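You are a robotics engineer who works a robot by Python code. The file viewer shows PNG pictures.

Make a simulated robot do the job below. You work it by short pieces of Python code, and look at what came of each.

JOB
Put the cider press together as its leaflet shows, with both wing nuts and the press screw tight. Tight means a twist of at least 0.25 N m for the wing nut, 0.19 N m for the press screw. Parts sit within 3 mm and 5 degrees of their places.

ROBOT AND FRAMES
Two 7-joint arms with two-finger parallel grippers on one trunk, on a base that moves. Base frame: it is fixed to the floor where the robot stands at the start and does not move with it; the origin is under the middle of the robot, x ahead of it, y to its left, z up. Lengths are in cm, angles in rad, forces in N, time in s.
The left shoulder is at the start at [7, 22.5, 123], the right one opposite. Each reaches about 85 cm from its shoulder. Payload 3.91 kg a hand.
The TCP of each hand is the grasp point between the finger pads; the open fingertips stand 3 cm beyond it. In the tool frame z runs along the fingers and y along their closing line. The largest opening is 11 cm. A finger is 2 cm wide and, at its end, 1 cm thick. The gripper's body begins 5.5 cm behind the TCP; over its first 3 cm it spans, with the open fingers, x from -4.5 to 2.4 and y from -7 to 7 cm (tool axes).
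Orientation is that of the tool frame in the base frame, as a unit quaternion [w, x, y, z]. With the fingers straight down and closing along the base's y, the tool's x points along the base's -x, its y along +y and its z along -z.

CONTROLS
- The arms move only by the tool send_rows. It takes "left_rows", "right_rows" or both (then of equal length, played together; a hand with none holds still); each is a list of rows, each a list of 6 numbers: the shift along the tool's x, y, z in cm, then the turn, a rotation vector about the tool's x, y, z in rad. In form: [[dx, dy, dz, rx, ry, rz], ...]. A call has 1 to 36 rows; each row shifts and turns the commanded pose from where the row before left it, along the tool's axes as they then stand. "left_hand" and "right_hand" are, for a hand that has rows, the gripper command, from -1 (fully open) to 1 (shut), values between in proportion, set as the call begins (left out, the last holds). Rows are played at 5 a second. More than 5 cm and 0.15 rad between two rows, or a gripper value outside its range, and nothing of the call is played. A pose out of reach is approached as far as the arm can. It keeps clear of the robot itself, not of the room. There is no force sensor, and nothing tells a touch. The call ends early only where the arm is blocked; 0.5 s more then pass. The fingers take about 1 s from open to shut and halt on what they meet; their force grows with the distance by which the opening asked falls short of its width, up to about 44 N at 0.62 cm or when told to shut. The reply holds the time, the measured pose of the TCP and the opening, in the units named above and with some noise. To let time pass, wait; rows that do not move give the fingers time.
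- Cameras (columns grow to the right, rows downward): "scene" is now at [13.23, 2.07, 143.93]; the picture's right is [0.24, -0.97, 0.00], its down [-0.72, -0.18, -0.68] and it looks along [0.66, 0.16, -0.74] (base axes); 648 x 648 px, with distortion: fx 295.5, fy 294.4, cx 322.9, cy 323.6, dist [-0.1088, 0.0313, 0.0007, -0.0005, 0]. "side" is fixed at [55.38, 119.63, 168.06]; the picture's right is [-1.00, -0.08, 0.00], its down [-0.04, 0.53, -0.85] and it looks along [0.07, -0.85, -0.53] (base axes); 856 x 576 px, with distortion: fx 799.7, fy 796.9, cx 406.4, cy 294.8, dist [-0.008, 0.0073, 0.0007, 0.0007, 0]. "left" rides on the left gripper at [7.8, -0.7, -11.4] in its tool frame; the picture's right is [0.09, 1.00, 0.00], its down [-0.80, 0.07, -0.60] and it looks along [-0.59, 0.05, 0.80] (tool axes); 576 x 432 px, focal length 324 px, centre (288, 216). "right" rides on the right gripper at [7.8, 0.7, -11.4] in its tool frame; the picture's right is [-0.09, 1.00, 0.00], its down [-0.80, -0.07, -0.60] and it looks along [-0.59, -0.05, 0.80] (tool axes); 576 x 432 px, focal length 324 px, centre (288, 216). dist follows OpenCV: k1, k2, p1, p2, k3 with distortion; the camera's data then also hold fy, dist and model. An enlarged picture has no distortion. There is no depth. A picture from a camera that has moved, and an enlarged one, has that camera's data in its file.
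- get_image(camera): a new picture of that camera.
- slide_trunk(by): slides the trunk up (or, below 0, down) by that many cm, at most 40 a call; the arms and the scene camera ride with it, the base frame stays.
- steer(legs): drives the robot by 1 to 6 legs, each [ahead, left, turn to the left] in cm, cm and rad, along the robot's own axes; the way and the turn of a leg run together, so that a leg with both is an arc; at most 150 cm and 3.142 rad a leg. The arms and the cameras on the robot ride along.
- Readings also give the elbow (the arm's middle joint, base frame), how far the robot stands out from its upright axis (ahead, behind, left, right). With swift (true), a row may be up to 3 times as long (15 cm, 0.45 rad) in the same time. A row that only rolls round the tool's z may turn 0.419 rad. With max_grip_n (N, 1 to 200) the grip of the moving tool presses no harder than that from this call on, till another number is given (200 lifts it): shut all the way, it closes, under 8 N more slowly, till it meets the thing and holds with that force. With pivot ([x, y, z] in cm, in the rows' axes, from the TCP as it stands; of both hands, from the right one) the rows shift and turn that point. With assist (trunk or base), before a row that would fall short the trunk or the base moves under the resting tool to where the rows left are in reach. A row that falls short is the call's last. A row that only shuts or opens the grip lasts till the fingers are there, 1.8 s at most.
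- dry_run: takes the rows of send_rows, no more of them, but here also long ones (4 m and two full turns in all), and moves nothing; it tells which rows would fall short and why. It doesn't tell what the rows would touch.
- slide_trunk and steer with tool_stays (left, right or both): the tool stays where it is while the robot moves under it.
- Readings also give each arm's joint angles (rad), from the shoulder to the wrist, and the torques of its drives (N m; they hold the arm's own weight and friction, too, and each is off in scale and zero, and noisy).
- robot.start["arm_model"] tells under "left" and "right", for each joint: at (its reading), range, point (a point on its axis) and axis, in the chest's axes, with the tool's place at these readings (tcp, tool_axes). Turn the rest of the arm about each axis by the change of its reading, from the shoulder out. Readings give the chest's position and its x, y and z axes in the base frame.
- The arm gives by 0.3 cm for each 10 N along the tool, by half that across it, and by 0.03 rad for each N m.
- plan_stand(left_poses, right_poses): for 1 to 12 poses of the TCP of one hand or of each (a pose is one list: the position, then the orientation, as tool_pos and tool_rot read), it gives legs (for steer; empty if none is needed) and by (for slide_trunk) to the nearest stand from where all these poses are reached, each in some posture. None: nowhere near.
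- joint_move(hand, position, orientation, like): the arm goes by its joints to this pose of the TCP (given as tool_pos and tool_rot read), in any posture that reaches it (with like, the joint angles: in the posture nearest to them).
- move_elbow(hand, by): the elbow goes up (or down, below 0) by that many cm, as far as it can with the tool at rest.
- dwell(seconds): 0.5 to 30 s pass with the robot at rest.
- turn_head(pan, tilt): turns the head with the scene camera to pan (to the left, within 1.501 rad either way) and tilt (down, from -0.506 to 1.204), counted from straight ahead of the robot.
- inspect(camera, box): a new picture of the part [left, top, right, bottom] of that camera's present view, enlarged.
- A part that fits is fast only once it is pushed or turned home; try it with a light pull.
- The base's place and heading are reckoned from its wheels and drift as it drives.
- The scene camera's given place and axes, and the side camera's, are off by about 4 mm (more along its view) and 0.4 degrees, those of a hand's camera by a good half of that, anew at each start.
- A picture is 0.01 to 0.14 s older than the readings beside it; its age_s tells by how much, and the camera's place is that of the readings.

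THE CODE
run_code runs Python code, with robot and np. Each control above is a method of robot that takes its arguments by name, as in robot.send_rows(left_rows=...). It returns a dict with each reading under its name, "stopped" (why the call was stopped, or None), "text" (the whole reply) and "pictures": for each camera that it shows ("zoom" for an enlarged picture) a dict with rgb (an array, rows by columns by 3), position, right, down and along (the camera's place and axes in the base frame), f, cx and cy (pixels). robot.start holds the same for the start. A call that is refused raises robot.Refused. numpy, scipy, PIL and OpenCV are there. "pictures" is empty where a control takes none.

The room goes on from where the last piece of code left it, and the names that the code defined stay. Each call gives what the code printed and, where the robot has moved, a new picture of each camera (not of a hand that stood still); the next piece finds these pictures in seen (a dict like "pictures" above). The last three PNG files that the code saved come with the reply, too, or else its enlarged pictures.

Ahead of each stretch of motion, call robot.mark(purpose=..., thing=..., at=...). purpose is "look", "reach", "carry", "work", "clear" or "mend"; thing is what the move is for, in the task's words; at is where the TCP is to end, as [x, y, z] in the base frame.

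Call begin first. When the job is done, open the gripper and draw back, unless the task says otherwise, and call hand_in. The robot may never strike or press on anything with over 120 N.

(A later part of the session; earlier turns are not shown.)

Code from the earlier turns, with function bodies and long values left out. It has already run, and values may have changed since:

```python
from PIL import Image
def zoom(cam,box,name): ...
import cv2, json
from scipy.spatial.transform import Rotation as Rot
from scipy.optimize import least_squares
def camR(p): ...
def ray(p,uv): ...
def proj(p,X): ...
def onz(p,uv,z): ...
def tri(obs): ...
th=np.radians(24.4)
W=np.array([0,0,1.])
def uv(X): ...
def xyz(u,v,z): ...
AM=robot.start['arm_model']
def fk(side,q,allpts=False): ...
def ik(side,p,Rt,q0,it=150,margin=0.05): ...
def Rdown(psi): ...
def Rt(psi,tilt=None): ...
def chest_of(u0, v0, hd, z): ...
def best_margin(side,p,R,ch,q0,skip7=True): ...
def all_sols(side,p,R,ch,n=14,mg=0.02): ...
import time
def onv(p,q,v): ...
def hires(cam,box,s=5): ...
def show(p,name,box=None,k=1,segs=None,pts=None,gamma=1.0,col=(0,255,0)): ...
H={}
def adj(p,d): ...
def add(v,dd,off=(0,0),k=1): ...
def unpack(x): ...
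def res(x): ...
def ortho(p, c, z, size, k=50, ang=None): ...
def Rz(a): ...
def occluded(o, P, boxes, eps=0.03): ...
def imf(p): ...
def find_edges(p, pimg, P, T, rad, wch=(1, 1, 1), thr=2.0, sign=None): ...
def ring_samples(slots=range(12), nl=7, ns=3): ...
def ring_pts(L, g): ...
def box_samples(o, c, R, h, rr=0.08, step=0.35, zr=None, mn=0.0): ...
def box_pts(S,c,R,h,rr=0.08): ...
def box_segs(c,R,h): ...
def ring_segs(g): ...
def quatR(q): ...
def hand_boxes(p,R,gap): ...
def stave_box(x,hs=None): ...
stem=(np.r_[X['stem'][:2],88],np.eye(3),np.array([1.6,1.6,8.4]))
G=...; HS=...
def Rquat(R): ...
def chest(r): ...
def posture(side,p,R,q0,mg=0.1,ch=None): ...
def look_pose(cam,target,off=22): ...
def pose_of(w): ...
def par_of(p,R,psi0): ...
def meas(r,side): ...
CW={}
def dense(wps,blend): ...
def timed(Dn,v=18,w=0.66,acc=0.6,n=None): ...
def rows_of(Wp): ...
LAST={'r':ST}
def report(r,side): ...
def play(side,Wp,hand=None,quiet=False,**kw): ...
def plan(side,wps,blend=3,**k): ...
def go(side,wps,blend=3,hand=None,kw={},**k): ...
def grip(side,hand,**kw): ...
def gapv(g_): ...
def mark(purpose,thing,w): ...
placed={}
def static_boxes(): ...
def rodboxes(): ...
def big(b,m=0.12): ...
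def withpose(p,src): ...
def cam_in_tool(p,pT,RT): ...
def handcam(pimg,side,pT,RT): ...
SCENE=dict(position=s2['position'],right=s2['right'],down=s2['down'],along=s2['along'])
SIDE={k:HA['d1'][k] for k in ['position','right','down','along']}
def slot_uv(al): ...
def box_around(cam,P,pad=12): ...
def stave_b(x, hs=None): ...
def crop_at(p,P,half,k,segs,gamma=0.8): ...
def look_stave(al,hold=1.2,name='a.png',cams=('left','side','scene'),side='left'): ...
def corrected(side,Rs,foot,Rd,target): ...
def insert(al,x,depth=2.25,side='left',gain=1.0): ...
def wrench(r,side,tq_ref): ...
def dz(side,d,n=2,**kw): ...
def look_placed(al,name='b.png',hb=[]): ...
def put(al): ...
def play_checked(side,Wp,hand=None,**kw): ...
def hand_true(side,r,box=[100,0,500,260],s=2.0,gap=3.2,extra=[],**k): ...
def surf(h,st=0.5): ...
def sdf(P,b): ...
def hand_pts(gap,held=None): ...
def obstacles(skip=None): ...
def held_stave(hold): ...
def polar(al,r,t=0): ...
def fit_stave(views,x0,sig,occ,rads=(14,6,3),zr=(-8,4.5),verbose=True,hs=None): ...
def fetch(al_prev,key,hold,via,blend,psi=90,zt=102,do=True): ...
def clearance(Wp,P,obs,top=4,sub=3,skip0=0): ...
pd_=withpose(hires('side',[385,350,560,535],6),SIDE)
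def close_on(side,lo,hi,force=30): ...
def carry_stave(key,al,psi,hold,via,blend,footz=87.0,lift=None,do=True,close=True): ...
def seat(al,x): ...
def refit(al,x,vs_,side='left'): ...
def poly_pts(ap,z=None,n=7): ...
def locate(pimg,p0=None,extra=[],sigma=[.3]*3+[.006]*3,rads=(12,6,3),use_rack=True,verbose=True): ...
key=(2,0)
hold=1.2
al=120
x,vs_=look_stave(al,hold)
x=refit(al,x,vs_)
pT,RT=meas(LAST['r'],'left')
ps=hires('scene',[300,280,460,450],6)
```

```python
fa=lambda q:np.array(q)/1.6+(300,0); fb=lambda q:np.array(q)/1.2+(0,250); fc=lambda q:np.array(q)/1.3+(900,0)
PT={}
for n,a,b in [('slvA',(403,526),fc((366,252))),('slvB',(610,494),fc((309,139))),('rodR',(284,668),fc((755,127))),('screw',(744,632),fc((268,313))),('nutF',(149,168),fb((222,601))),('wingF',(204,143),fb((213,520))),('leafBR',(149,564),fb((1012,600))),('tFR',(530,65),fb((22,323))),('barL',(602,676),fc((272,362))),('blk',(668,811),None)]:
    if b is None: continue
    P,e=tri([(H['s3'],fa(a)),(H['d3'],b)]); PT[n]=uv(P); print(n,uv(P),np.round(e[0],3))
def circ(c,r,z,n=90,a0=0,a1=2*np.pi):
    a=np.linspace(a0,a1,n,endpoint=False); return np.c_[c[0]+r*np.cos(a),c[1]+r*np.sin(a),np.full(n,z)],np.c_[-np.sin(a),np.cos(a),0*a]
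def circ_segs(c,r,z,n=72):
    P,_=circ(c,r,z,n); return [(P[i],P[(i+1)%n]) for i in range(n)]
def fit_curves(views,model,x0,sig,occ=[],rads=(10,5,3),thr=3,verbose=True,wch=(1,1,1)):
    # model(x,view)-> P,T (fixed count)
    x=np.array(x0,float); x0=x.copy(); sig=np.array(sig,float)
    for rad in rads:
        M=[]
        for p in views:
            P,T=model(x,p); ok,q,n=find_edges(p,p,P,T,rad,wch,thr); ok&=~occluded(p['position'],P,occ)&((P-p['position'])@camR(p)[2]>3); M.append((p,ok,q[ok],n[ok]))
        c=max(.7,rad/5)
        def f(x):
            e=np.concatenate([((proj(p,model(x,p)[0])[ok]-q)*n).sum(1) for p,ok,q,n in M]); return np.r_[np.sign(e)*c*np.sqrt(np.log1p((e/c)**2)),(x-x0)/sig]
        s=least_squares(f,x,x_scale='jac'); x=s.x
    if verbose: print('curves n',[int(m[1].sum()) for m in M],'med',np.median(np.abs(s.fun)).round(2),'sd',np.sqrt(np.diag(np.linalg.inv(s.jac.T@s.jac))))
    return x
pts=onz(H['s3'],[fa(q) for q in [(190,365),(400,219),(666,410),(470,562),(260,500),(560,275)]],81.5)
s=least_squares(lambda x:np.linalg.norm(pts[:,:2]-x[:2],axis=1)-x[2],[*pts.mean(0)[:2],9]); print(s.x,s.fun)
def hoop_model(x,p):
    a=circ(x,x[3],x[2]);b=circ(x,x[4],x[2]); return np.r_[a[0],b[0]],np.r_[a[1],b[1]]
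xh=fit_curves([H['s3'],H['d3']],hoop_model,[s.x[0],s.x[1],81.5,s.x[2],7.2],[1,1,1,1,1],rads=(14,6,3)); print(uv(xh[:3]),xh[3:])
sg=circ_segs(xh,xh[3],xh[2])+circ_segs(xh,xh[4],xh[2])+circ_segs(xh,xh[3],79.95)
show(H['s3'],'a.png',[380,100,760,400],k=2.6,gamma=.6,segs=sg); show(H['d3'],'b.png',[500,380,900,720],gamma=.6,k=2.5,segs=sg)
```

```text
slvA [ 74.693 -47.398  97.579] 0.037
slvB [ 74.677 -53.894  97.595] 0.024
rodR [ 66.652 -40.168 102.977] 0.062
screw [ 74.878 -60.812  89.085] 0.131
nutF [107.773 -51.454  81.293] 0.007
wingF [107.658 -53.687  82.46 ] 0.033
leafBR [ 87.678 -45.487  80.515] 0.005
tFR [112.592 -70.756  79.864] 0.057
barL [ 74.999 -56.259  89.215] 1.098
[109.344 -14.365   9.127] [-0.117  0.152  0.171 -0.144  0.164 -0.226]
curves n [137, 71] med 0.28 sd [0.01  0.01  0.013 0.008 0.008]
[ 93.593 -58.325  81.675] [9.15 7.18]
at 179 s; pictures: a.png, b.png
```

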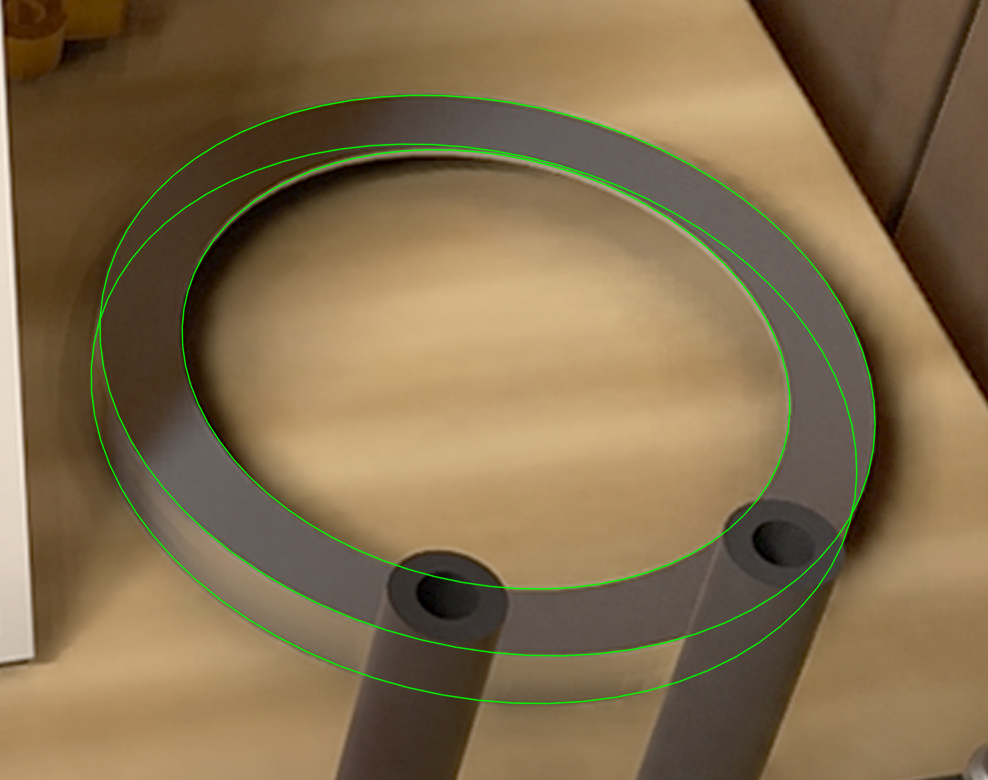

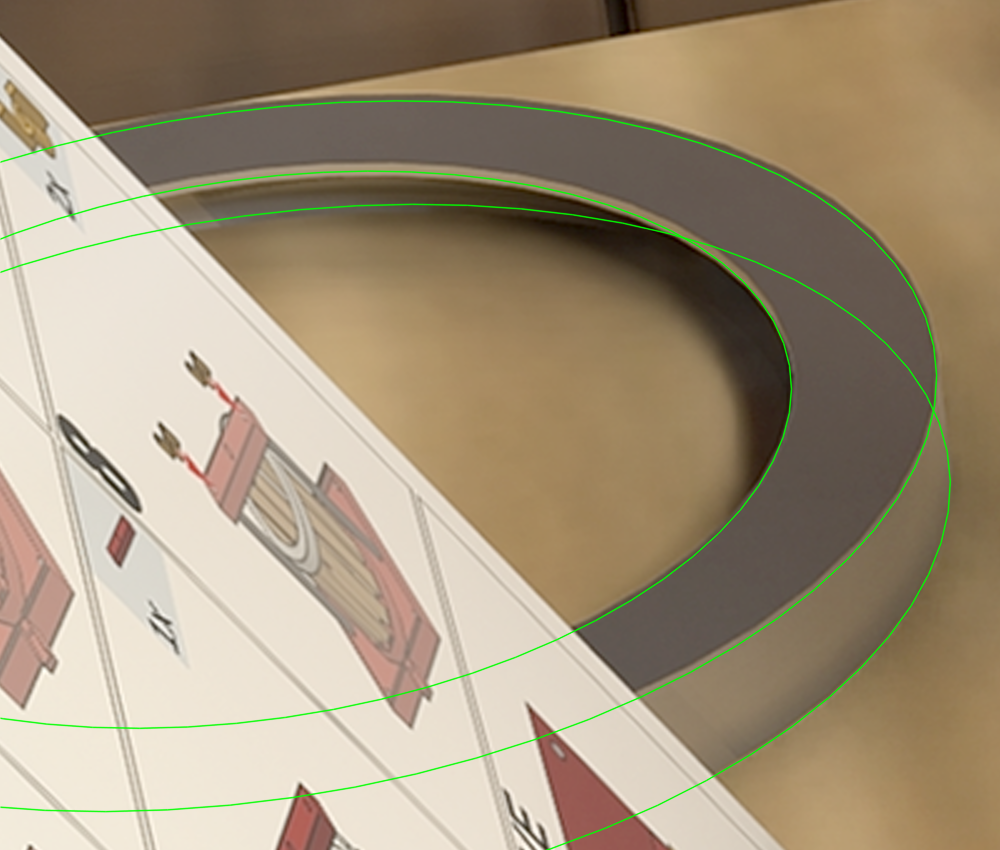

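```python
r=LAST['r']; CHn=chest(r)
def arm_pts(side,q,ch): 
    T,R,pts,axs=fk(side,q,True); return ch[0]+pts@ch[1].T, axs@ch[1].T, ch[0]+ch[1]@T
pside=dict(robot.get_image(camera='side')['pictures']['side']); pside=withpose(pside,SIDE)
im=cv2.resize(pside['rgb'],None,fx=1.6,fy=1.6,interpolation=cv2.INTER_CUBIC)
P,A,T=arm_pts('left',np.array(r['left_joint angles']),CHn)
for i,rad in [(1,7),(2,6),(3,7),(4,5.5),(5,5),(6,4.7)]:
    q=proj(pside,P[i])*1.6; d=(P[i]-pside['position'])@camR(pside)[2]; cv2.circle(im,tuple(q.astype(int).tolist()),int(rad/d*800*1.6),(0,255,0),1,cv2.LINE_AA)
for cb,hb_ in [((2,0,-8),(12,14,16)),((-14,0,-50),(7,6,55))]:
  for a,b in box_segs(CHn[0]+CHn[1]@np.array(cb),CHn[1],np.array(hb_,float)):
    q=proj(pside,np.array([a,b]))*1.6; cv2.line(im,tuple(q[0].astype(int).tolist()),tuple(q[1].astype(int).tolist()),(255,255,0),1,cv2.LINE_AA)
Image.fromarray((255*(im[:,450:]/255.)**.7).astype(np.uint8)).save('a.png')
pscene=withpose(robot.get_image(camera='scene')['pictures']['scene'],H['s3'])
print('corner',uv(onv(H['s3'],fa((578,0)),-74)),uv(onv(H['s3'],fa((555,90)),-74)))
print('corner side',uv(onv(pside,(60,190),-74)),uv(onv(pside,(88,290),-74)))
print(tri([(H['s3'],fa((565,50))),(pside,(88,290))]))
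for n,a,b in [('leafTL',(227,266),(157,362)),('leafTR',(363,251),(135,223))]:
    Pq,e=tri([(pscene,a),(pside,b)]); print(n,uv(Pq),e)
zoom('side',[20,100,240,420],'b.png')
```

```text
corner [115.458 -74.     80.701] [115.194 -74.     75.574]
corner side [116.18  -74.    102.529] [115.625 -74.     79.105]
(array([135.683, -19.797,  78.507]), [0.5539794783651761, 0.5539794783651504])
leafTL [102.865  -3.482 106.296] [0.3255035891718555, 0.3255035891718508]
leafTR [102.91  -45.846 106.284] [0.09046501917126945, 0.09046501917127263]
at 179 s; pictures: a.png, b.png
```

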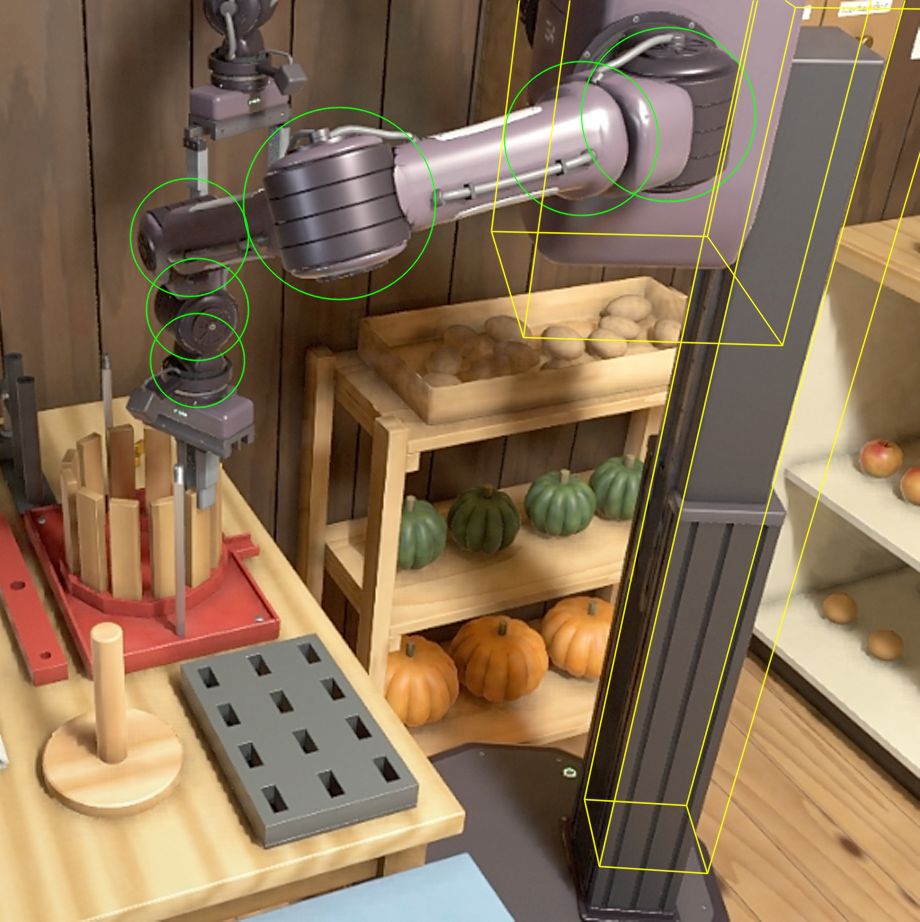

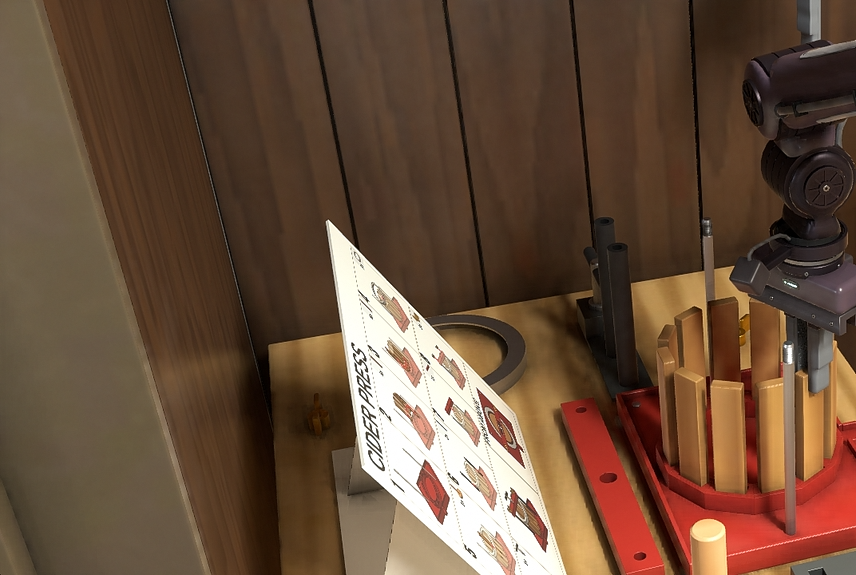

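```python
def obox(c,h,R=None): return (xyz(*c),Rz(th) if R is None else Rz(th)@R,np.array(h,float))
ang=np.arctan2(102.9-87.7,106.4-80.3)
ROOM={'wallR':obox((50,-84,120),(150,10.3,120)),'wallB':obox((125.4,0,120),(10,150,120)),'table':obox((81.1,-27.3,77),(31.5,43.5,2.95)),
 'leaf':obox((95.4,-24.6,93.3),(0.25,21.2,15.2),Rot.from_euler('y',ang).as_matrix()),'leafbase':obox((97.3,-24.6,80.1),(9.7,21.2,0.25)),'strut':obox((99,-24.6,88),(5.5,17.5,8)),
 'shelf':obox((-6,-60,46),(33.5,14.3,47)),'cab':obox((-25,-64.5,140),(26.5,9.5,32))}
PRESS={'press':obox((66.7,-27.4,88),(9.2,9.2,8.3)),'rods':obox((66.7,-27.4,92),(1.7,14.5,11))}
def arm_clear(side,q,ch,obs):
    P,A,T=arm_pts(side,q,ch); S=[];Rr=[]
    for i,j,r0,r1 in [(1,3,6.5,6),(3,4,5,4.5),(4,5,5,4.7),(5,6,4.7,4.7)]:
        t=np.linspace(0,1,7)[:,None]; S.append(P[i]+(P[j]-P[i])*t); Rr.append(r0+(r1-r0)*t[:,0])
    S.append(P[3:4]);Rr.append([7]); S=np.concatenate(S);Rr=np.concatenate(Rr)
    d={k:(sdf(S,b)-Rr).min() for k,b in obs.items()}; k=min(d,key=d.get); return d[k],k
def family(side,w,ch,mg=0.08,n=14):
    # postures along the self-motion, standard branch; j7 free
    p,R=pose_of(w); c,Rc=ch; pl=Rc.T@(p-c); Rl=Rc.T@R; rg=np.array(AM[side]['range']); save=AM[side]['range'][6]; AM[side]['range'][6]=[-9,9]
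    try:
        q,e=ik(side,pl,Rl,[1.6,0.4,-1.9,1.3,-1.0,0.2,0],margin=mg,it=60); out=[]
        if e<2e-3:
            out=[q]
            for sg in (1,-1):
                qq=q.copy(); prev=None
                for _ in range(n):
                    T,R_,pts,axs=fk(side,qq,True); J=np.r_[np.cross(axs,T-pts).T/30,axs.T]; nv=np.linalg.svd(J)[2][-1]
                    nv=nv*(np.sign(nv[2])*sg if prev is None else np.sign(nv@prev)); prev=nv
                    q2=qq+0.2*nv
                    if (q2[:6]<rg[:6,0]+mg).any() or (q2[:6]>rg[:6,1]-mg).any(): break
                    qq,e=ik(side,pl,Rl,q2,margin=mg,it=8)
                    if e>2e-3: break
                    out=out+[qq] if sg>0 else [qq]+out
    finally: AM[side]['range'][6]=save
    return out
def jmargin(side,q): rg=np.array(AM[side]['range']); m=np.minimum(q-rg[:,0],rg[:,1]-q); m[3]=min(rg[3,1]-q[3],q[3]-0.25); return m[:6].min()
KP=dict(hoop=(85.4,-58.3,83.1,90),hoopP=(59.6,-23.4,97.6,60),hoopU=(59.6,-23.4,108,60),plate=(78.3,-0.2,97,0),plateU=(66.7,-27.4,116,0),slv=(74.7,-53.9,98,90),rodLU=(66.7,-14.7,122,90),rodRU=(66.7,-40.2,122,90),rodR=(66.7,-40.2,100,90),rodL=(66.7,-14.7,100,90),beam=(81.9,-28.6,83.2,90),nut=(60.3,-52,84,0),screw=(74.9,-60.8,90,90),far=(107.8,-51.45,84,180))
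def eval_stand(u0,v0,b,z,keys=None):
    ch=chest_of(u0,v0,24.4+b,z); s=''
    for k in keys or KP:
        F=family('right',KP[k],ch)
        if not F: s+=f' {k}:--'; continue
        m=[jmargin('right',q) for q in F]; c=[arm_clear('right',q,ch,ROOM)[0] for q in F]; i=int(np.argmax(m))
        s+=f' {k}:{m[i]:.2f}/{c[i]:.0f}({max(c):.0f})'
    print((u0,v0,b,z),s)
t0=time.time()
for st in [(28,-13,0,133),(28,-13,10,133),(24,-15,20,133),(24,-15,20,138),(28,-15,20,140),(32,-14,10,143),(28,-15,20,128)]: eval_stand(*st)
for st in [(36,-16,20,128),(36,-16,20,122),(40,-18,20,128),(40,-18,30,128),(42,-20,20,130),(44,-20,10,128),(44,-21,30,133)]: eval_stand(*st,keys=['far','rodR','rodL'])
print(time.time()-t0)
```

```text
(28, -13, 0, 133)  hoop:0.15/11(11) hoopP:0.31/17(25) hoopU:0.17/16(25) plate:-- plateU:0.31/16(19) slv:0.30/5(6) rodLU:0.46/26(32) rodRU:0.08/8(8) rodR:0.28/6(7) rodL:0.41/27(27) beam:0.45/7(7) nut:0.60/2(4) screw:0.43/5(7) far:--
(28, -13, 10, 133)  hoop:0.45/11(11) hoopP:0.19/16(22) hoopU:-- plate:0.30/17(17) plateU:0.20/14(15) slv:0.23/4(5) rodLU:0.38/24(29) rodRU:-- rodR:0.19/5(5) rodL:0.38/27(27) beam:0.48/7(7) nut:0.62/3(3) screw:0.45/5(6) far:--
(24, -15, 20, 133)  hoop:0.42/11(11) hoopP:0.20/16(20) hoopU:-- plate:0.39/17(17) plateU:0.10/13(13) slv:0.29/5(5) rodLU:0.30/24(26) rodRU:-- rodR:0.19/5(5) rodL:0.37/26(27) beam:0.49/7(7) nut:0.63/4(7) screw:0.48/5(6) far:--
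(24, -15, 20, 138)  hoop:0.21/11(11) hoopP:0.31/17(22) hoopU:0.11/16(19) plate:0.38/17(17) plateU:0.16/13(13) slv:0.36/5(5) rodLU:0.31/25(27) rodRU:-- rodR:0.28/5(6) rodL:0.37/27(27) beam:0.58/7(7) nut:0.77/5(6) screw:0.63/7(7) far:--
(28, -15, 20, 140)  hoop:0.41/11(11) hoopP:0.27/17(24) hoopU:-- plate:0.40/17(17) plateU:0.09/12(12) slv:0.59/5(5) rodLU:0.28/24(27) rodRU:-- rodR:0.34/5(5) rodL:0.38/27(27) beam:0.63/7(7) nut:0.75/5(6) screw:0.73/6(6) far:--
(32, -14, 10, 143)  hoop:0.30/11(11) hoopP:0.35/19(25) hoopU:0.10/17(20) plate:0.28/17(17) plateU:0.11/12(15) slv:0.51/4(4) rodLU:0.29/24(32) rodRU:-- rodR:0.39/4(5) rodL:0.42/27(27) beam:0.62/7(7) nut:0.85/3(5) screw:0.69/5(6) far:--
(28, -15, 20, 128)  hoop:0.51/10(11) hoopP:-- hoopU:-- plate:0.37/17(17) plateU:0.08/12(12) slv:0.50/6(15) rodLU:0.22/23(23) rodRU:-- rodR:-- rodL:0.32/26(27) beam:0.47/7(7) nut:0.42/3(11) screw:0.67/6(6) far:--
(36, -16, 20, 128)  far:-- rodR:-- rodL:0.15/27(27)
(36, -16, 20, 122)  far:-- rodR:-- rodL:0.11/26(27)
(40, -18, 20, 128)  far:0.38/0(3) rodR:-- rodL:0.13/25(27)
(40, -18, 30, 128)  far:0.45/1(3) rodR:-- rodL:--
(42, -20, 20, 130)  far:0.46/1(3) rodR:-- rodL:0.19/23(27)
(44, -20, 10, 128)  far:0.42/1(3) rodR:-- rodL:0.25/26(26)
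(44, -21, 30, 133)  far:0.59/1(3) rodR:-- rodL:0.13/19(27)
6.981812000274658
at 179 s; pictures: none, as the robot has not moved
```

```python
for st in [(22,-13,14),(22,-11,12),(24,-11,12),(20,-13,20),(24,-9,8)]:
    eval_stand(*st,128,keys=['hoop']); eval_stand(*st,132,keys=['hoop']); eval_stand(*st,138); eval_stand(*st,143)
```

```text
(22, -13, 14, 128)  hoop:0.19/11(11)
(22, -13, 14, 132)  hoop:0.08/11(11)
(22, -13, 14, 138)  hoop:-- hoopP:0.36/18(22) hoopU:0.22/17(19) plate:0.28/17(17) plateU:0.20/15(15) slv:0.38/8(8) rodLU:0.33/25(29) rodRU:-- rodR:0.32/7(8) rodL:0.40/27(27) beam:0.54/7(7) nut:0.81/6(7) screw:0.55/8(8) far:--
(22, -13, 14, 143)  hoop:-- hoopP:0.42/19(22) hoopU:0.30/17(20) plate:0.18/17(17) plateU:0.26/15(16) slv:0.50/9(10) rodLU:0.33/26(29) rodRU:-- rodR:0.43/8(10) rodL:0.41/27(27) beam:0.28/7(7) nut:0.89/7(10) screw:0.61/8(8) far:--
(22, -11, 12, 128)  hoop:0.08/11(11)
(22, -11, 12, 132)  hoop:--
(22, -11, 12, 138)  hoop:-- hoopP:0.37/18(22) hoopU:0.22/17(19) plate:0.30/17(17) plateU:0.18/16(16) slv:0.38/10(10) rodLU:0.33/26(28) rodRU:-- rodR:0.33/9(9) rodL:0.41/27(27) beam:0.49/7(7) nut:0.79/7(8) screw:0.53/8(8) far:--
(22, -11, 12, 143)  hoop:-- hoopP:0.42/18(22) hoopU:0.30/17(20) plate:0.27/17(17) plateU:0.25/15(16) slv:0.50/11(12) rodLU:0.31/27(30) rodRU:-- rodR:0.43/9(11) rodL:0.42/27(27) beam:0.20/7(7) nut:0.88/9(11) screw:0.50/8(8) far:--
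(24, -11, 12, 128)  hoop:0.25/11(11)
(24, -11, 12, 132)  hoop:0.09/11(11)
(24, -11, 12, 138)  hoop:-- hoopP:0.36/17(22) hoopU:0.16/16(19) plate:0.34/17(17) plateU:0.17/15(15) slv:0.38/9(9) rodLU:0.32/25(29) rodRU:-- rodR:0.31/8(8) rodL:0.39/27(27) beam:0.56/7(7) nut:0.83/7(8) screw:0.55/8(8) far:--
(24, -11, 12, 143)  hoop:-- hoopP:0.42/18(22) hoopU:0.24/17(20) plate:0.29/17(17) plateU:0.26/15(16) slv:0.50/10(11) rodLU:0.35/26(29) rodRU:-- rodR:0.44/9(10) rodL:0.40/27(27) beam:0.39/7(7) nut:0.89/8(10) screw:0.62/8(8) far:--
(20, -13, 20, 128)  hoop:0.19/11(11)
(20, -13, 20, 132)  hoop:0.03/11(11)
(20, -13, 20, 138)  hoop:-- hoopP:0.37/18(20) hoopU:0.20/16(18) plate:0.39/17(17) plateU:0.14/14(14) slv:0.38/9(9) rodLU:0.27/25(27) rodRU:-- rodR:0.29/8(8) rodL:0.40/27(27) beam:0.56/7(7) nut:0.88/8(8) screw:0.59/8(8) far:--
(20, -13, 20, 143)  hoop:-- hoopP:0.44/18(22) hoopU:0.28/17(19) plate:0.34/17(17) plateU:0.20/15(15) slv:0.52/10(11) rodLU:0.27/26(27) rodRU:-- rodR:0.45/9(10) rodL:0.42/27(27) beam:0.32/7(7) nut:0.96/9(11) screw:0.57/8(8) far:--
(24, -9, 8, 128)  hoop:-0.01/11(11)
(24, -9, 8, 132)  hoop:--
(24, -9, 8, 138)  hoop:-- hoopP:0.37/18(22) hoopU:0.20/16(20) plate:0.30/17(17) plateU:0.22/16(17) slv:0.38/11(11) rodLU:0.34/26(30) rodRU:-- rodR:0.33/9(10) rodL:0.41/27(27) beam:0.54/7(7) nut:0.77/8(9) screw:0.52/8(8) far:--
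(24, -9, 8, 143)  hoop:-- hoopP:0.42/18(22) hoopU:0.27/17(20) plate:0.26/17(17) plateU:0.25/16(17) slv:0.49/12(13) rodLU:0.34/27(30) rodRU:-- rodR:0.43/10(11) rodL:0.41/27(27) beam:0.27/7(7) nut:0.86/10(12) screw:0.48/8(8) far:--
at 179 s; pictures: none, as the robot has not moved
```

```python
KP.update(a=(66.7,-40.2,119.8,90),b=(66.7,-40.2,120,180,0,-15),c=(66.7,-40.2,120,180,0,-25),d=(66.7,-40.2,117,90),bL=(66.7,-14.7,120,180,0,-20),bS=(74.7,-53.9,97,180,0,-20),bR=(66.7,-40.2,98.5,180,0,-20))
print(uv(pose_of(KP['b'])[1][:,2]))
for st in [(22,-13,14),(25,-12,12),(27,-12,10)]:
    eval_stand(*st,128,keys=['hoop']); eval_stand(*st,132,keys=['hoop']); eval_stand(*st,135,keys=['hoop']);
    for z in (138,144): eval_stand(*st,z,keys=['a','b','c','d','bL','bS','bR'])
```

```text
[ 0.259 -0.    -0.966]
(22, -13, 14, 128)  hoop:0.19/11(11)
(22, -13, 14, 132)  hoop:0.08/11(11)
(22, -13, 14, 135)  hoop:--
(22, -13, 14, 138)  a:-- b:-- c:0.08/4(4) d:-- bL:0.30/27(30) bS:0.79/5(5) bR:0.39/5(5)
(22, -13, 14, 144)  a:-- b:0.20/5(16) c:0.11/4(6) d:-- bL:0.33/28(31) bS:0.93/6(8) bR:0.54/9(9)
(25, -12, 12, 128)  hoop:0.37/11(11)
(25, -12, 12, 132)  hoop:0.24/11(11)
(25, -12, 12, 135)  hoop:0.10/11(11)
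(25, -12, 12, 138)  a:-- b:-- c:-- d:-- bL:0.23/26(32) bS:0.77/5(8) bR:0.31/5(8)
(25, -12, 12, 144)  a:-- b:0.14/5(15) c:-- d:-- bL:0.25/27(34) bS:0.91/5(7) bR:0.48/8(8)
(27, -12, 10, 128)  hoop:0.48/11(11)
(27, -12, 10, 132)  hoop:0.35/11(11)
(27, -12, 10, 135)  hoop:0.23/11(11)
(27, -12, 10, 138)  a:-- b:-- c:-- d:-- bL:0.20/26(34) bS:0.72/4(8) bR:0.28/4(6)
(27, -12, 10, 144)  a:-- b:0.09/4(5) c:-- d:-- bL:0.23/28(34) bS:0.86/5(7) bR:0.44/8(8)
at 179 s; pictures: none, as the robot has not moved
```

```python
def family(side,w,ch,mg=0.08,n=14):
    p,R=pose_of(w); c,Rc=ch; pl=Rc.T@(p-c); Rl=Rc.T@R; rg=np.array(AM[side]['range']); save=AM[side]['range'][6]; AM[side]['range'][6]=[-9,9]
    try:
        out=[]
        for q0 in ([1.6,0.4,-1.9,1.3,-1.0,0.2,0],[2.3,0.7,-2.2,2.1,-1.2,0.4,0],[1.3,0.3,-1.5,0.8,-0.6,-0.6,0],[2.6,0.8,-2.4,2.2,-1.2,0.6,0]):
            q0=np.array(q0); R0=fk(side,q0)[1]; a=Rot.from_matrix(R0.T@Rl).as_euler('ZYX')[0]; q0[6]=a*(1 if side=='right' else -1)
            q,e=ik(side,pl,Rl,q0,margin=mg,it=100)
            if e<2e-3: break
        if e<2e-3:
            out=[q]
            for sg in (1,-1):
                qq=q.copy(); prev=None
                for _ in range(n):
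                    T,R_,pts,axs=fk(side,qq,True); J=np.r_[np.cross(axs,T-pts).T/30,axs.T]; nv=np.linalg.svd(J)[2][-1]
                    nv=nv*(np.sign(nv[2])*sg if prev is None else np.sign(nv@prev)); prev=nv
                    q2=qq+0.15*nv
                    if (q2[:6]<rg[:6,0]+mg).any() or (q2[:6]>rg[:6,1]-mg).any(): break
                    qq,e=ik(side,pl,Rl,q2,margin=mg,it=8)
                    if e>2e-3: break
                    out=out+[qq] if sg>0 else [qq]+out
    finally: AM[side]['range'][6]=save
    return out
for st in [(22,-13,14),(25,-12,12),(27,-12,10)]:
    for z in (138,144): eval_stand(*st,z,keys=['a','b','c','d','rodRU','hoopU','plateU','beam','plate'])
ch=chest_of(25,-12,36.4,144)
for q in family('right',KP['a'],ch): print(q,uv(arm_pts('right',q,ch)[0][3]))
```

```text
(22, -13, 14, 138)  a:-- b:-- c:0.08/4(4) d:-- rodRU:-- hoopU:0.22/17(19) plateU:0.20/14(15) beam:0.55/7(7) plate:0.28/17(17)
(22, -13, 14, 144)  a:-- b:0.20/5(14) c:0.11/4(5) d:-- rodRU:-- hoopU:0.32/17(20) plateU:0.27/15(16) beam:0.21/7(7) plate:0.16/17(17)
(25, -12, 12, 138)  a:-- b:-- c:-- d:-- rodRU:-- hoopU:0.14/16(19) plateU:0.20/14(15) beam:0.57/7(7) plate:0.32/17(17)
(25, -12, 12, 144)  a:-- b:0.14/5(15) c:-- d:-- rodRU:-- hoopU:0.25/17(20) plateU:0.26/14(16) beam:0.41/7(7) plate:0.27/17(17)
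(27, -12, 10, 138)  a:-- b:-- c:-- d:-- rodRU:-- hoopU:0.11/16(21) plateU:0.22/14(15) beam:0.56/7(7) plate:0.31/17(17)
(27, -12, 10, 144)  a:-- b:0.09/4(5) c:-- d:-- rodRU:-- hoopU:0.22/17(22) plateU:0.27/14(15) beam:0.48/7(7) plate:0.26/17(17)
at 179 s; pictures: none, as the robot has not moved
```

```python
def eval_stand(u0,v0,b,z,keys=None,side='right'):
    ch=chest_of(u0,v0,24.4+b,z); s=''
    for k in keys or KP:
        F=family(side,KP[k],ch)
        if not F: s+=f' {k}:--'; continue
        m=[jmargin(side,q) for q in F]; c=[arm_clear(side,q,ch,ROOM)[0] for q in F]; i=int(np.argmax(m))
        s+=f' {k}:{m[i]:.2f}/{c[i]:.0f}({max(c):.0f})'
    print(side[0],(u0,v0,b,z),s)
KP['plateP']=(66.7,-27.4,98.5,0)
for st in [(28,-14,0),(30,-14,-5),(32,-14,-10),(31,-15,0)]:
    for z in (128,132,136): eval_stand(*st,z,keys=['hoop'])
    for z in (136,143):
        eval_stand(*st,z,keys=['a','rodRU','rodLU','rodL','hoopU','hoopP','plateU','beam','slv','nut','screw']); eval_stand(*st,z,keys=['plate','plateU','plateP','beam','rodL'],side='left')
```

```text
r (28, -14, 0, 128)  hoop:0.38/11(11)
r (28, -14, 0, 132)  hoop:0.25/11(11)
r (28, -14, 0, 136)  hoop:-0.08/11(11)
r (28, -14, 0, 136)  a:0.15/7(7) rodRU:0.13/7(7) rodLU:0.46/26(31) rodL:0.44/27(27) hoopU:0.22/16(26) hoopP:0.38/19(25) plateU:0.34/15(19) beam:0.51/7(7) slv:0.37/5(5) nut:0.67/2(3) screw:0.50/5(6)
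l (28, -14, 0, 136)  plate:0.41/17(17) plateU:0.20/38(38) plateP:0.17/27(27) beam:-- rodL:0.44/27(27)
r (28, -14, 0, 143)  a:0.20/6(6) rodRU:0.17/6(6) rodLU:0.45/27(31) rodL:0.43/27(27) hoopU:0.32/18(25) hoopP:0.40/19(25) plateU:0.35/15(19) beam:0.25/7(7) slv:0.47/6(7) nut:0.80/4(6) screw:0.60/8(8)
l (28, -14, 0, 143)  plate:0.46/17(17) plateU:0.19/38(38) plateP:0.17/27(27) beam:-- rodL:0.44/27(27)
r (30, -14, -5, 128)  hoop:0.40/11(11)
r (30, -14, -5, 132)  hoop:0.26/11(11)
r (30, -14, -5, 136)  hoop:--
r (30, -14, -5, 136)  a:0.21/7(8) rodRU:0.18/8(9) rodLU:0.50/26(30) rodL:0.43/27(27) hoopU:0.23/16(28) hoopP:0.39/18(26) plateU:0.35/15(21) beam:0.49/7(7) slv:0.37/4(6) nut:0.63/1(3) screw:0.48/5(6)
l (30, -14, -5, 136)  plate:0.41/17(17) plateU:0.30/38(38) plateP:0.27/27(27) beam:-- rodL:0.43/27(27)
r (30, -14, -5, 143)  a:0.24/6(7) rodRU:0.21/6(8) rodLU:0.48/27(30) rodL:0.44/27(27) hoopU:0.33/18(28) hoopP:0.42/18(25) plateU:0.39/15(21) beam:0.25/7(7) slv:0.48/5(7) nut:0.76/3(6) screw:0.58/7(8)
l (30, -14, -5, 143)  plate:0.47/17(17) plateU:0.28/38(38) plateP:0.25/27(27) beam:-- rodL:0.42/27(27)
r (32, -14, -10, 128)  hoop:0.41/11(11)
r (32, -14, -10, 132)  hoop:0.25/11(11)
r (32, -14, -10, 136)  hoop:--
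r (32, -14, -10, 136)  a:0.23/8(9) rodRU:0.23/8(10) rodLU:0.46/26(30) rodL:0.36/27(27) hoopU:0.23/16(30) hoopP:0.39/19(26) plateU:0.36/15(23) beam:0.47/7(7) slv:0.36/4(5) nut:0.63/1(4) screw:0.47/4(6)
l (32, -14, -10, 136)  plate:0.39/17(17) plateU:0.38/38(38) plateP:0.34/27(27) beam:0.17/7(7) rodL:0.41/27(27)
r (32, -14, -10, 143)  a:0.28/6(8) rodRU:0.29/6(9) rodLU:0.42/26(30) rodL:0.35/27(27) hoopU:0.33/18(30) hoopP:0.41/18(26) plateU:0.39/15(23) beam:0.22/7(7) slv:0.46/5(7) nut:0.73/3(7) screw:0.56/7(8)
l (32, -14, -10, 143)  plate:0.45/17(17) plateU:0.35/38(38) plateP:0.32/27(27) beam:-- rodL:0.40/27(27)
r (31, -15, 0, 128)  hoop:0.44/10(11)
r (31, -15, 0, 132)  hoop:0.52/11(11)
r (31, -15, 0, 136)  hoop:0.36/11(11)
r (31, -15, 0, 136)  a:0.15/5(5) rodRU:0.13/6(6) rodLU:0.48/26(30) rodL:0.44/27(27) hoopU:0.15/16(28) hoopP:0.32/19(26) plateU:0.26/13(20) beam:0.51/7(7) slv:0.35/2(3) nut:0.68/0(1) screw:0.50/3(4)
l (31, -15, 0, 136)  plate:0.41/17(17) plateU:0.25/38(38) plateP:0.20/27(27) beam:-- rodL:0.44/27(27)
r (31, -15, 0, 143)  a:0.19/4(5) rodRU:0.15/5(5) rodLU:0.48/26(30) rodL:0.44/27(27) hoopU:0.26/17(28) hoopP:0.40/19(26) plateU:0.30/14(18) beam:0.49/7(7) slv:0.47/3(5) nut:0.82/2(4) screw:0.63/5(6)
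l (31, -15, 0, 143)  plate:0.46/17(17) plateU:0.22/38(38) plateP:0.20/27(27) beam:-- rodL:0.43/27(27)
at 179 s; pictures: none, as the robot has not moved
```

```python
put(al); c=CW['left'].copy()
Wp=plan('left',[[c[0],c[1],102,c[3]],[57,-9,106,45],[56,7,110,60]],blend=[(2.2,3),5],v=18)
assert clearance(Wp,hand_pts(3.2),obstacles())>0.55
mark('clear','let go of the last stave',Wp[-1]); grip('left',gapv(3.2),quiet=True)
r=play_checked('left',Wp)
# check all staves from here
pT,RT=meas(r,'left'); hbL=hand_boxes(pT,RT,3.2)
ps=hires('scene',[262,330,400,450],6); ps=locate(ps,withpose(ps,SCENE),extra=hbL,sigma=[.1,.1,.4]+[.0005]*3)
pd_=withpose(hires('side',[305,255,435,385],6),SIDE)
tops={}
for k in list(placed):
    keep=placed.pop(k); a=G[3]+k*np.pi/6; S0=xyz(*slot_uv(k*30))
    x=fit_stave([pd_,ps],np.r_[S0-[0,0,2],0,0,a],np.array([.05,.05,.03,.01,.01,.005]),hbL+rodboxes()+[stem]+[big(b) for b in static_boxes()],zr=(-4.5,8),rads=(8,4,3),verbose=False)
    placed[k]=keep; b=stave_b(x); top=b[0]+b[1][:,2]*HS[2]; er=np.array([np.cos(a),np.sin(a),0]); tops[k]=(top,b[1])
    print(k*30,'top radial %.2f tang %.2f z %.2f'%((top-S0)@er,(top-S0)@np.cross(W,er),top[2]))
sg=[s_ for b in static_boxes() for s_ in box_segs(*b)]
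show(ps,'a.png',segs=sg,k=1.3,gamma=.8); show(pd_,'b.png',segs=sg,k=1.2,gamma=.8)
```

```text
clear 13 rows [(('ring', 120), (0.96, 1.7)), (('ring', 150), (1.58, 1.7)), (('ring', 90), (1.63, 1.7)), ('rodL', (3.21, 0.0))]
left hand would fall short: row 11, 12, 13 (row 11: joint 5 at its end (1 is at the shoulder); short by 2.3 cm and 0.035 rad; another posture of the arm reaches the last pose; with assist the robot looks for a place from which the rows are in reach)
Traceback (most recent call last):
  File "code57", line 6, in <module>
    r=play_checked('left',Wp)
  File "code30", line 4, in play_checked
    if 'every row' not in d['text']: print(d['text']); raise RuntimeError('reach')
                                                       ^^^^^^^^^^^^^^^^^^^^^^^^^^^
RuntimeError: reach
at 180 s; pictures: scene, left, side
```

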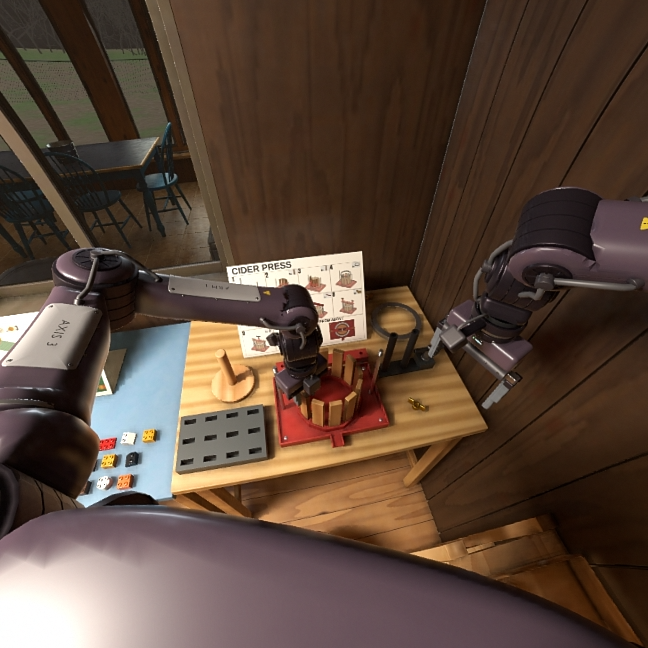

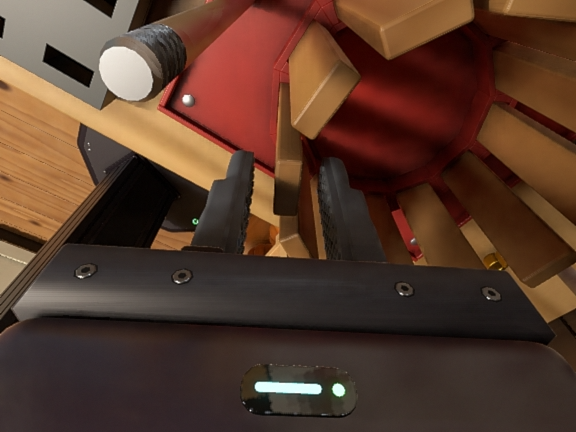

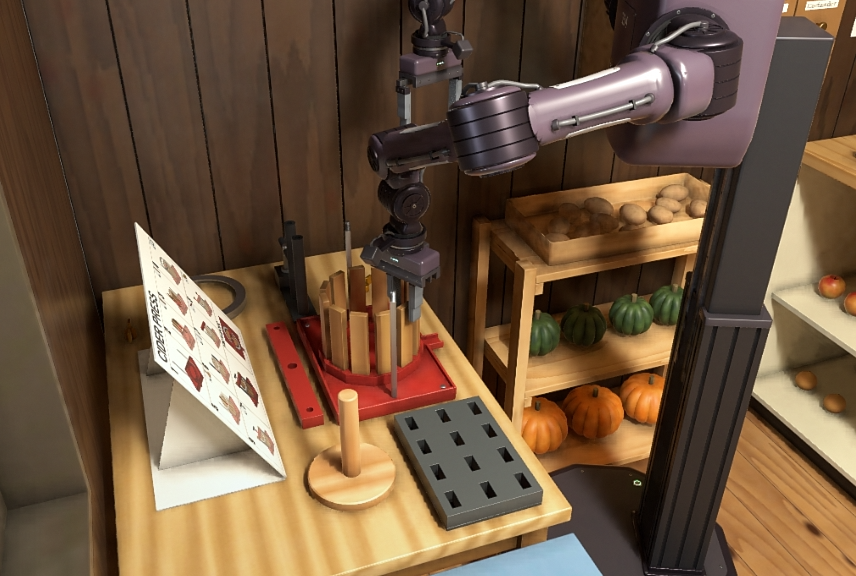

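```python
Wp=plan('left',[[c[0],c[1],102,c[3]],[57,-9,103,45],[57,7,103,60]],blend=[(2.2,3),5],v=18)
assert clearance(Wp,hand_pts(3.2),obstacles())>0.55
mark('clear','left hand away from the staves',Wp[-1])
r=play_checked('left',Wp)
pT,RT=meas(r,'left'); hbL=hand_boxes(pT,RT,3.2)
ps=hires('scene',[262,330,400,450],6); ps=locate(ps,withpose(ps,SCENE),extra=hbL,sigma=[.1,.1,.4]+[.0005]*3)
pd_=withpose(hires('side',[305,255,435,385],6),SIDE)
tops={}
for k in list(placed):
    keep=placed.pop(k); a=G[3]+k*np.pi/6; S0=xyz(*slot_uv(k*30))
    x=fit_stave([pd_,ps],np.r_[S0-[0,0,2],0,0,a],np.array([.05,.05,.03,.01,.01,.005]),hbL+rodboxes()+[stem]+[big(b) for b in static_boxes()],zr=(-4.5,8),rads=(8,4,3),verbose=False)
    placed[k]=keep; b=stave_b(x); top=b[0]+b[1][:,2]*HS[2]; er=np.array([np.cos(a),np.sin(a),0]); tops[k]=(top,b[1])
    print(k*30,'top radial %.2f tang %.2f z %.2f'%((top-S0)@er,(top-S0)@np.cross(W,er),top[2]))
sg=[s_ for b in static_boxes() for s_ in box_segs(*b)]
show(ps,'a.png',segs=sg,k=1.3,gamma=.8); show(pd_,'b.png',segs=sg,k=1.2,gamma=.8)
```

```text
clear 13 rows [(('ring', 120), (0.96, 1.7)), (('ring', 150), (1.58, 1.7)), (('ring', 90), (1.63, 1.7)), ('rodL', (3.21, 0.0))]
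left t 183.1 stop None meas [ 56.811   6.842 102.94   60.17    0.231  -0.254] err [-0.189 -0.158 -0.06   0.17   0.231 -0.254] gap 3.17 q [ 1.61  1.65 -1.96  2.24 -1.29 -0.22  0.46] elb [ 43.  30. 138.] chest z 138.32
locate n 63 med 0.3 d [-0.022  0.049  0.125] [0.006 0.001 0.003]
300 top radial -0.05 tang -0.06 z 95.92
270 top radial -0.03 tang 0.02 z 95.94
330 top radial -0.03 tang -0.06 z 95.92
0 top radial 0.04 tang -0.04 z 95.89
30 top radial -0.02 tang 0.06 z 95.89
60 top radial -0.06 tang -0.06 z 95.88
90 top radial 0.07 tang -0.08 z 95.93
240 top radial -0.04 tang -0.06 z 95.90
210 top radial -0.01 tang -0.01 z 95.89
180 top radial -0.06 tang 0.08 z 95.90
150 top radial 0.07 tang -0.01 z 95.89
120 top radial 0.00 tang -0.02 z 95.89
at 183 s; pictures: scene, left, side, a.png, b.png
```

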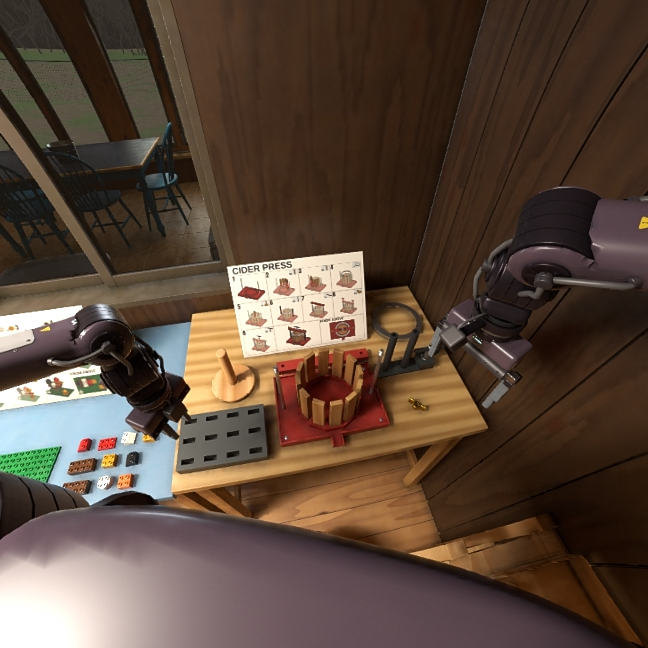

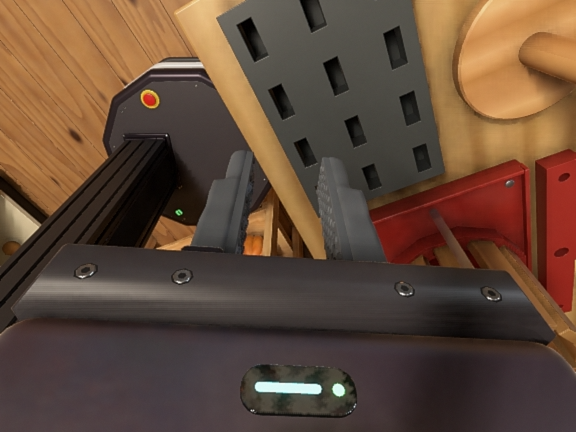

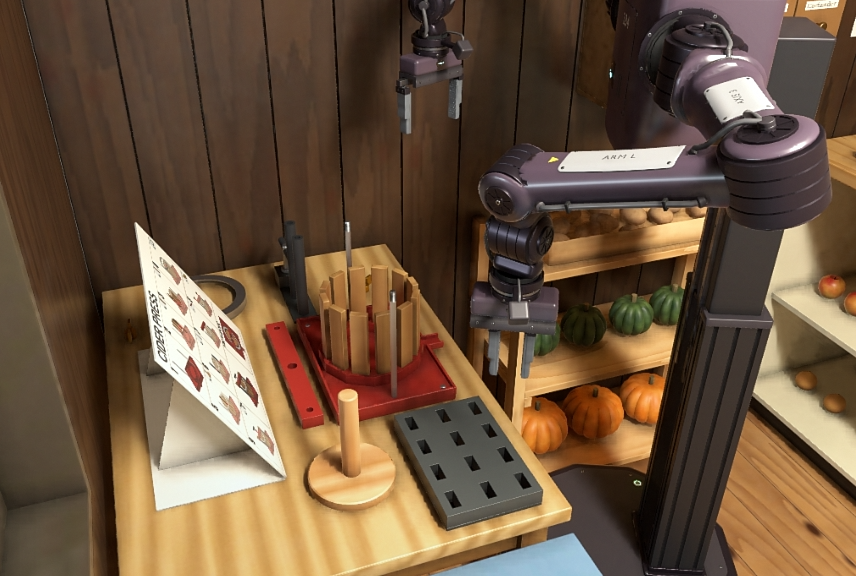

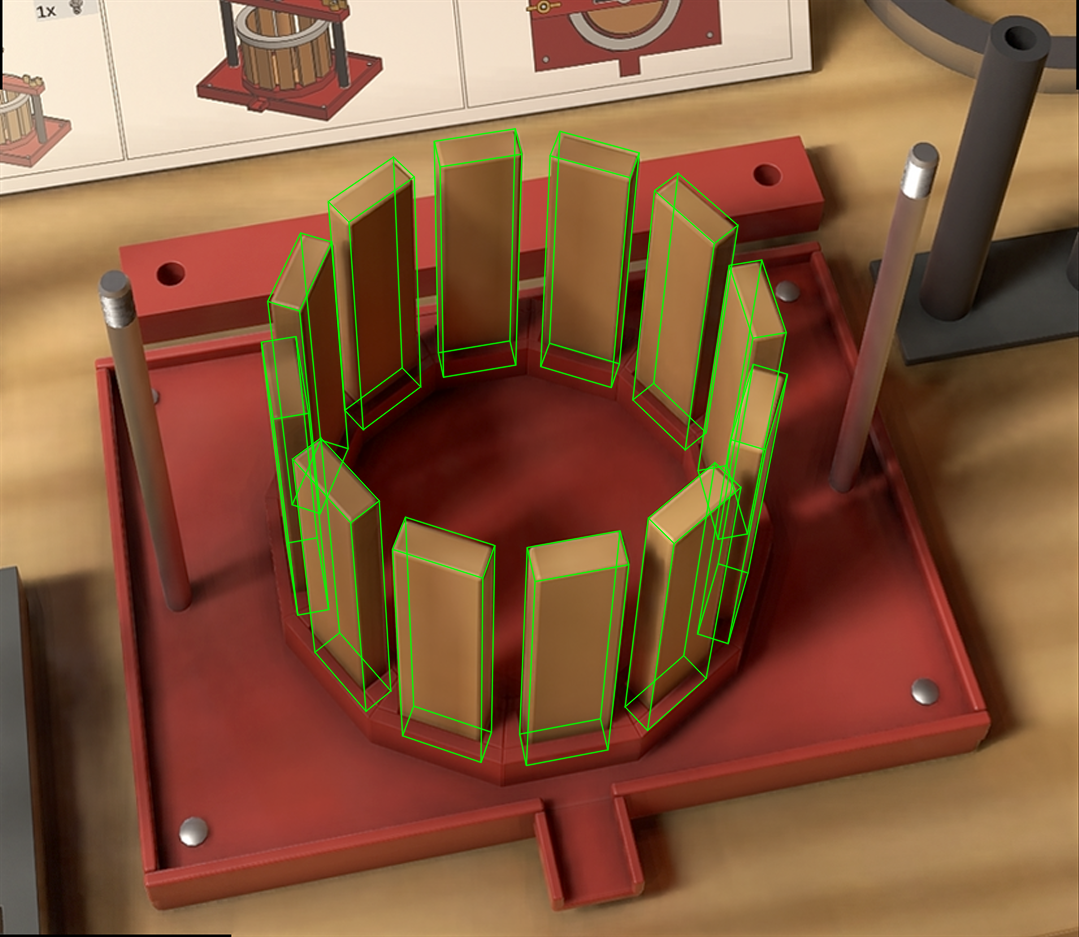

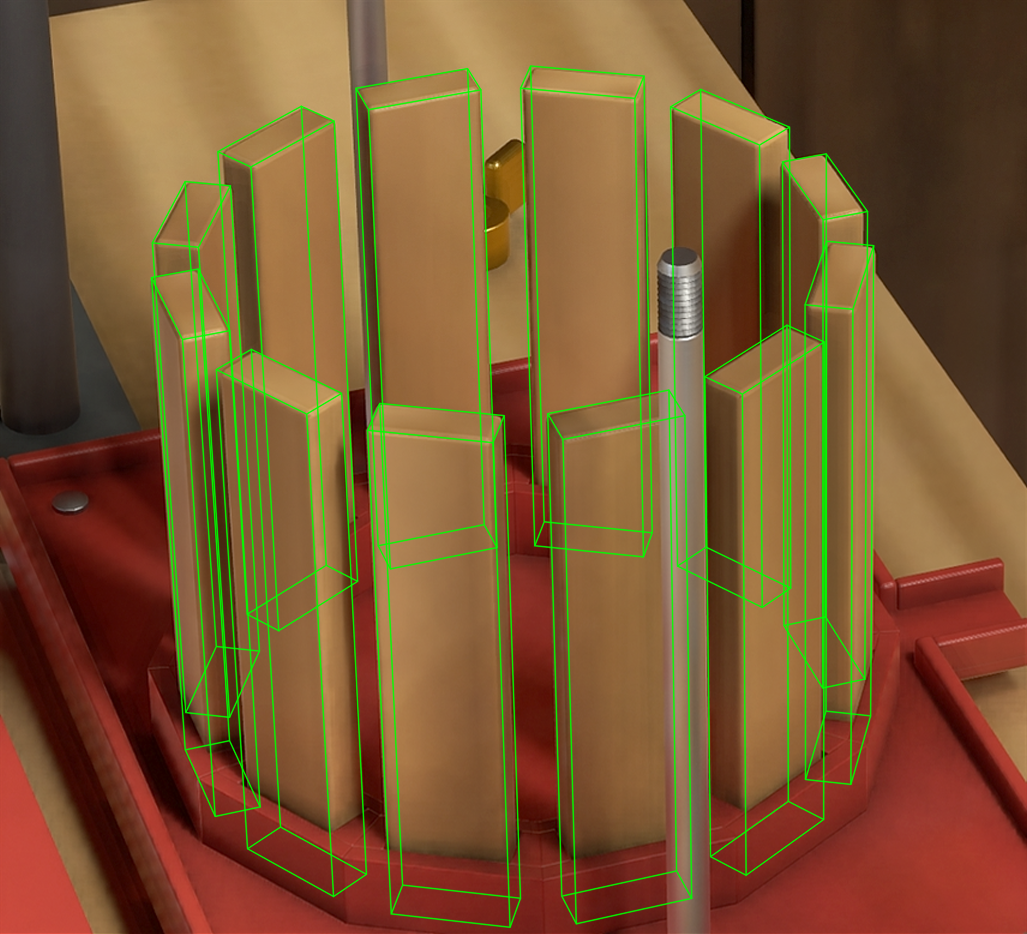

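```python
H['s4']=ps
for k,(top,Rk) in tops.items():
    placed[k]=np.r_[top,Rot.from_matrix(Rk@Rz(G[3]).T).as_rotvec()]
r0=LAST['r']; bx,by,bh=r0['robot x, y, heading']; print(bx,by,bh)
def leg_to(cur,u0,v0,b):
    tgt=xyz(u0,v0,0)[:2]; phi=th+np.radians(b)-cur[2]; D=Rz(-cur[2]-phi/2)[:2,:2]@(tgt-np.array(cur[:2]))/np.sinc(phi/2/np.pi)
    return [float(D[0]),float(D[1]),float(phi)]
leg=leg_to([bx,by,bh],32.5,-13,-3); print(leg)
mark('reach','hoop',[75,-30,117])
r=robot.steer(legs=[leg]); print(r['stopped'],r['robot x, y, heading'],uv(np.r_[r['robot x, y, heading'][:2],0]))
r=robot.slide_trunk(by=-3.3); LAST['r']=r; print(r['text'])
```

```text
19.92 -7.22 -0.001
[16.514514333566172, 5.902687934794785, 0.3745004599267865]
None [34.98, 1.95, 0.371] [ 32.661 -12.675   0.   ]
t: 186.4
left_tool_pos: [48.57, 46.54, 99.66]
left_tool_rot: [0.001, 0.603, 0.798, -0.002]
left_finger_gap: 3.17
left_joint angles: [1.59, 1.649, -1.944, 2.239, -1.288, -0.216, 0.466]
left_joint torques: [6.73, -0.54, 4.75, 1.4, 0.07, -0.05, -0.04]
left_elbow: [21.88, 53.06, 134.1]
right_tool_pos: [80.58, 3.87, 116.79]
right_tool_rot: [0.0, 0.194, 0.981, 0.001]
right_finger_gap: 11.0
right_joint angles: [2.276, 0.602, -2.142, 2.0, -1.206, 0.456, -2.635]
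right_joint torques: [12.84, -1.26, 5.97, -3.12, 0.07, 0.0, -0.06]
right_elbow: [73.85, -23.78, 150.67]
trunk travel left (down, up): [-84.5, 9.5]
robot x, y, heading: [34.97, 1.94, 0.371]
stands out: [49.3, 26.5, 59.5, 45.5]
chest position: [34.95, 1.83, 134.97]
chest axes: [[0.933, 0.3599, -0.0028], [-0.3599, 0.933, -0.001], [0.0023, 0.002, 1.0]]
head pan, tilt: [0.241, 0.826]
at 186 s; pictures: scene, right, left, side
```

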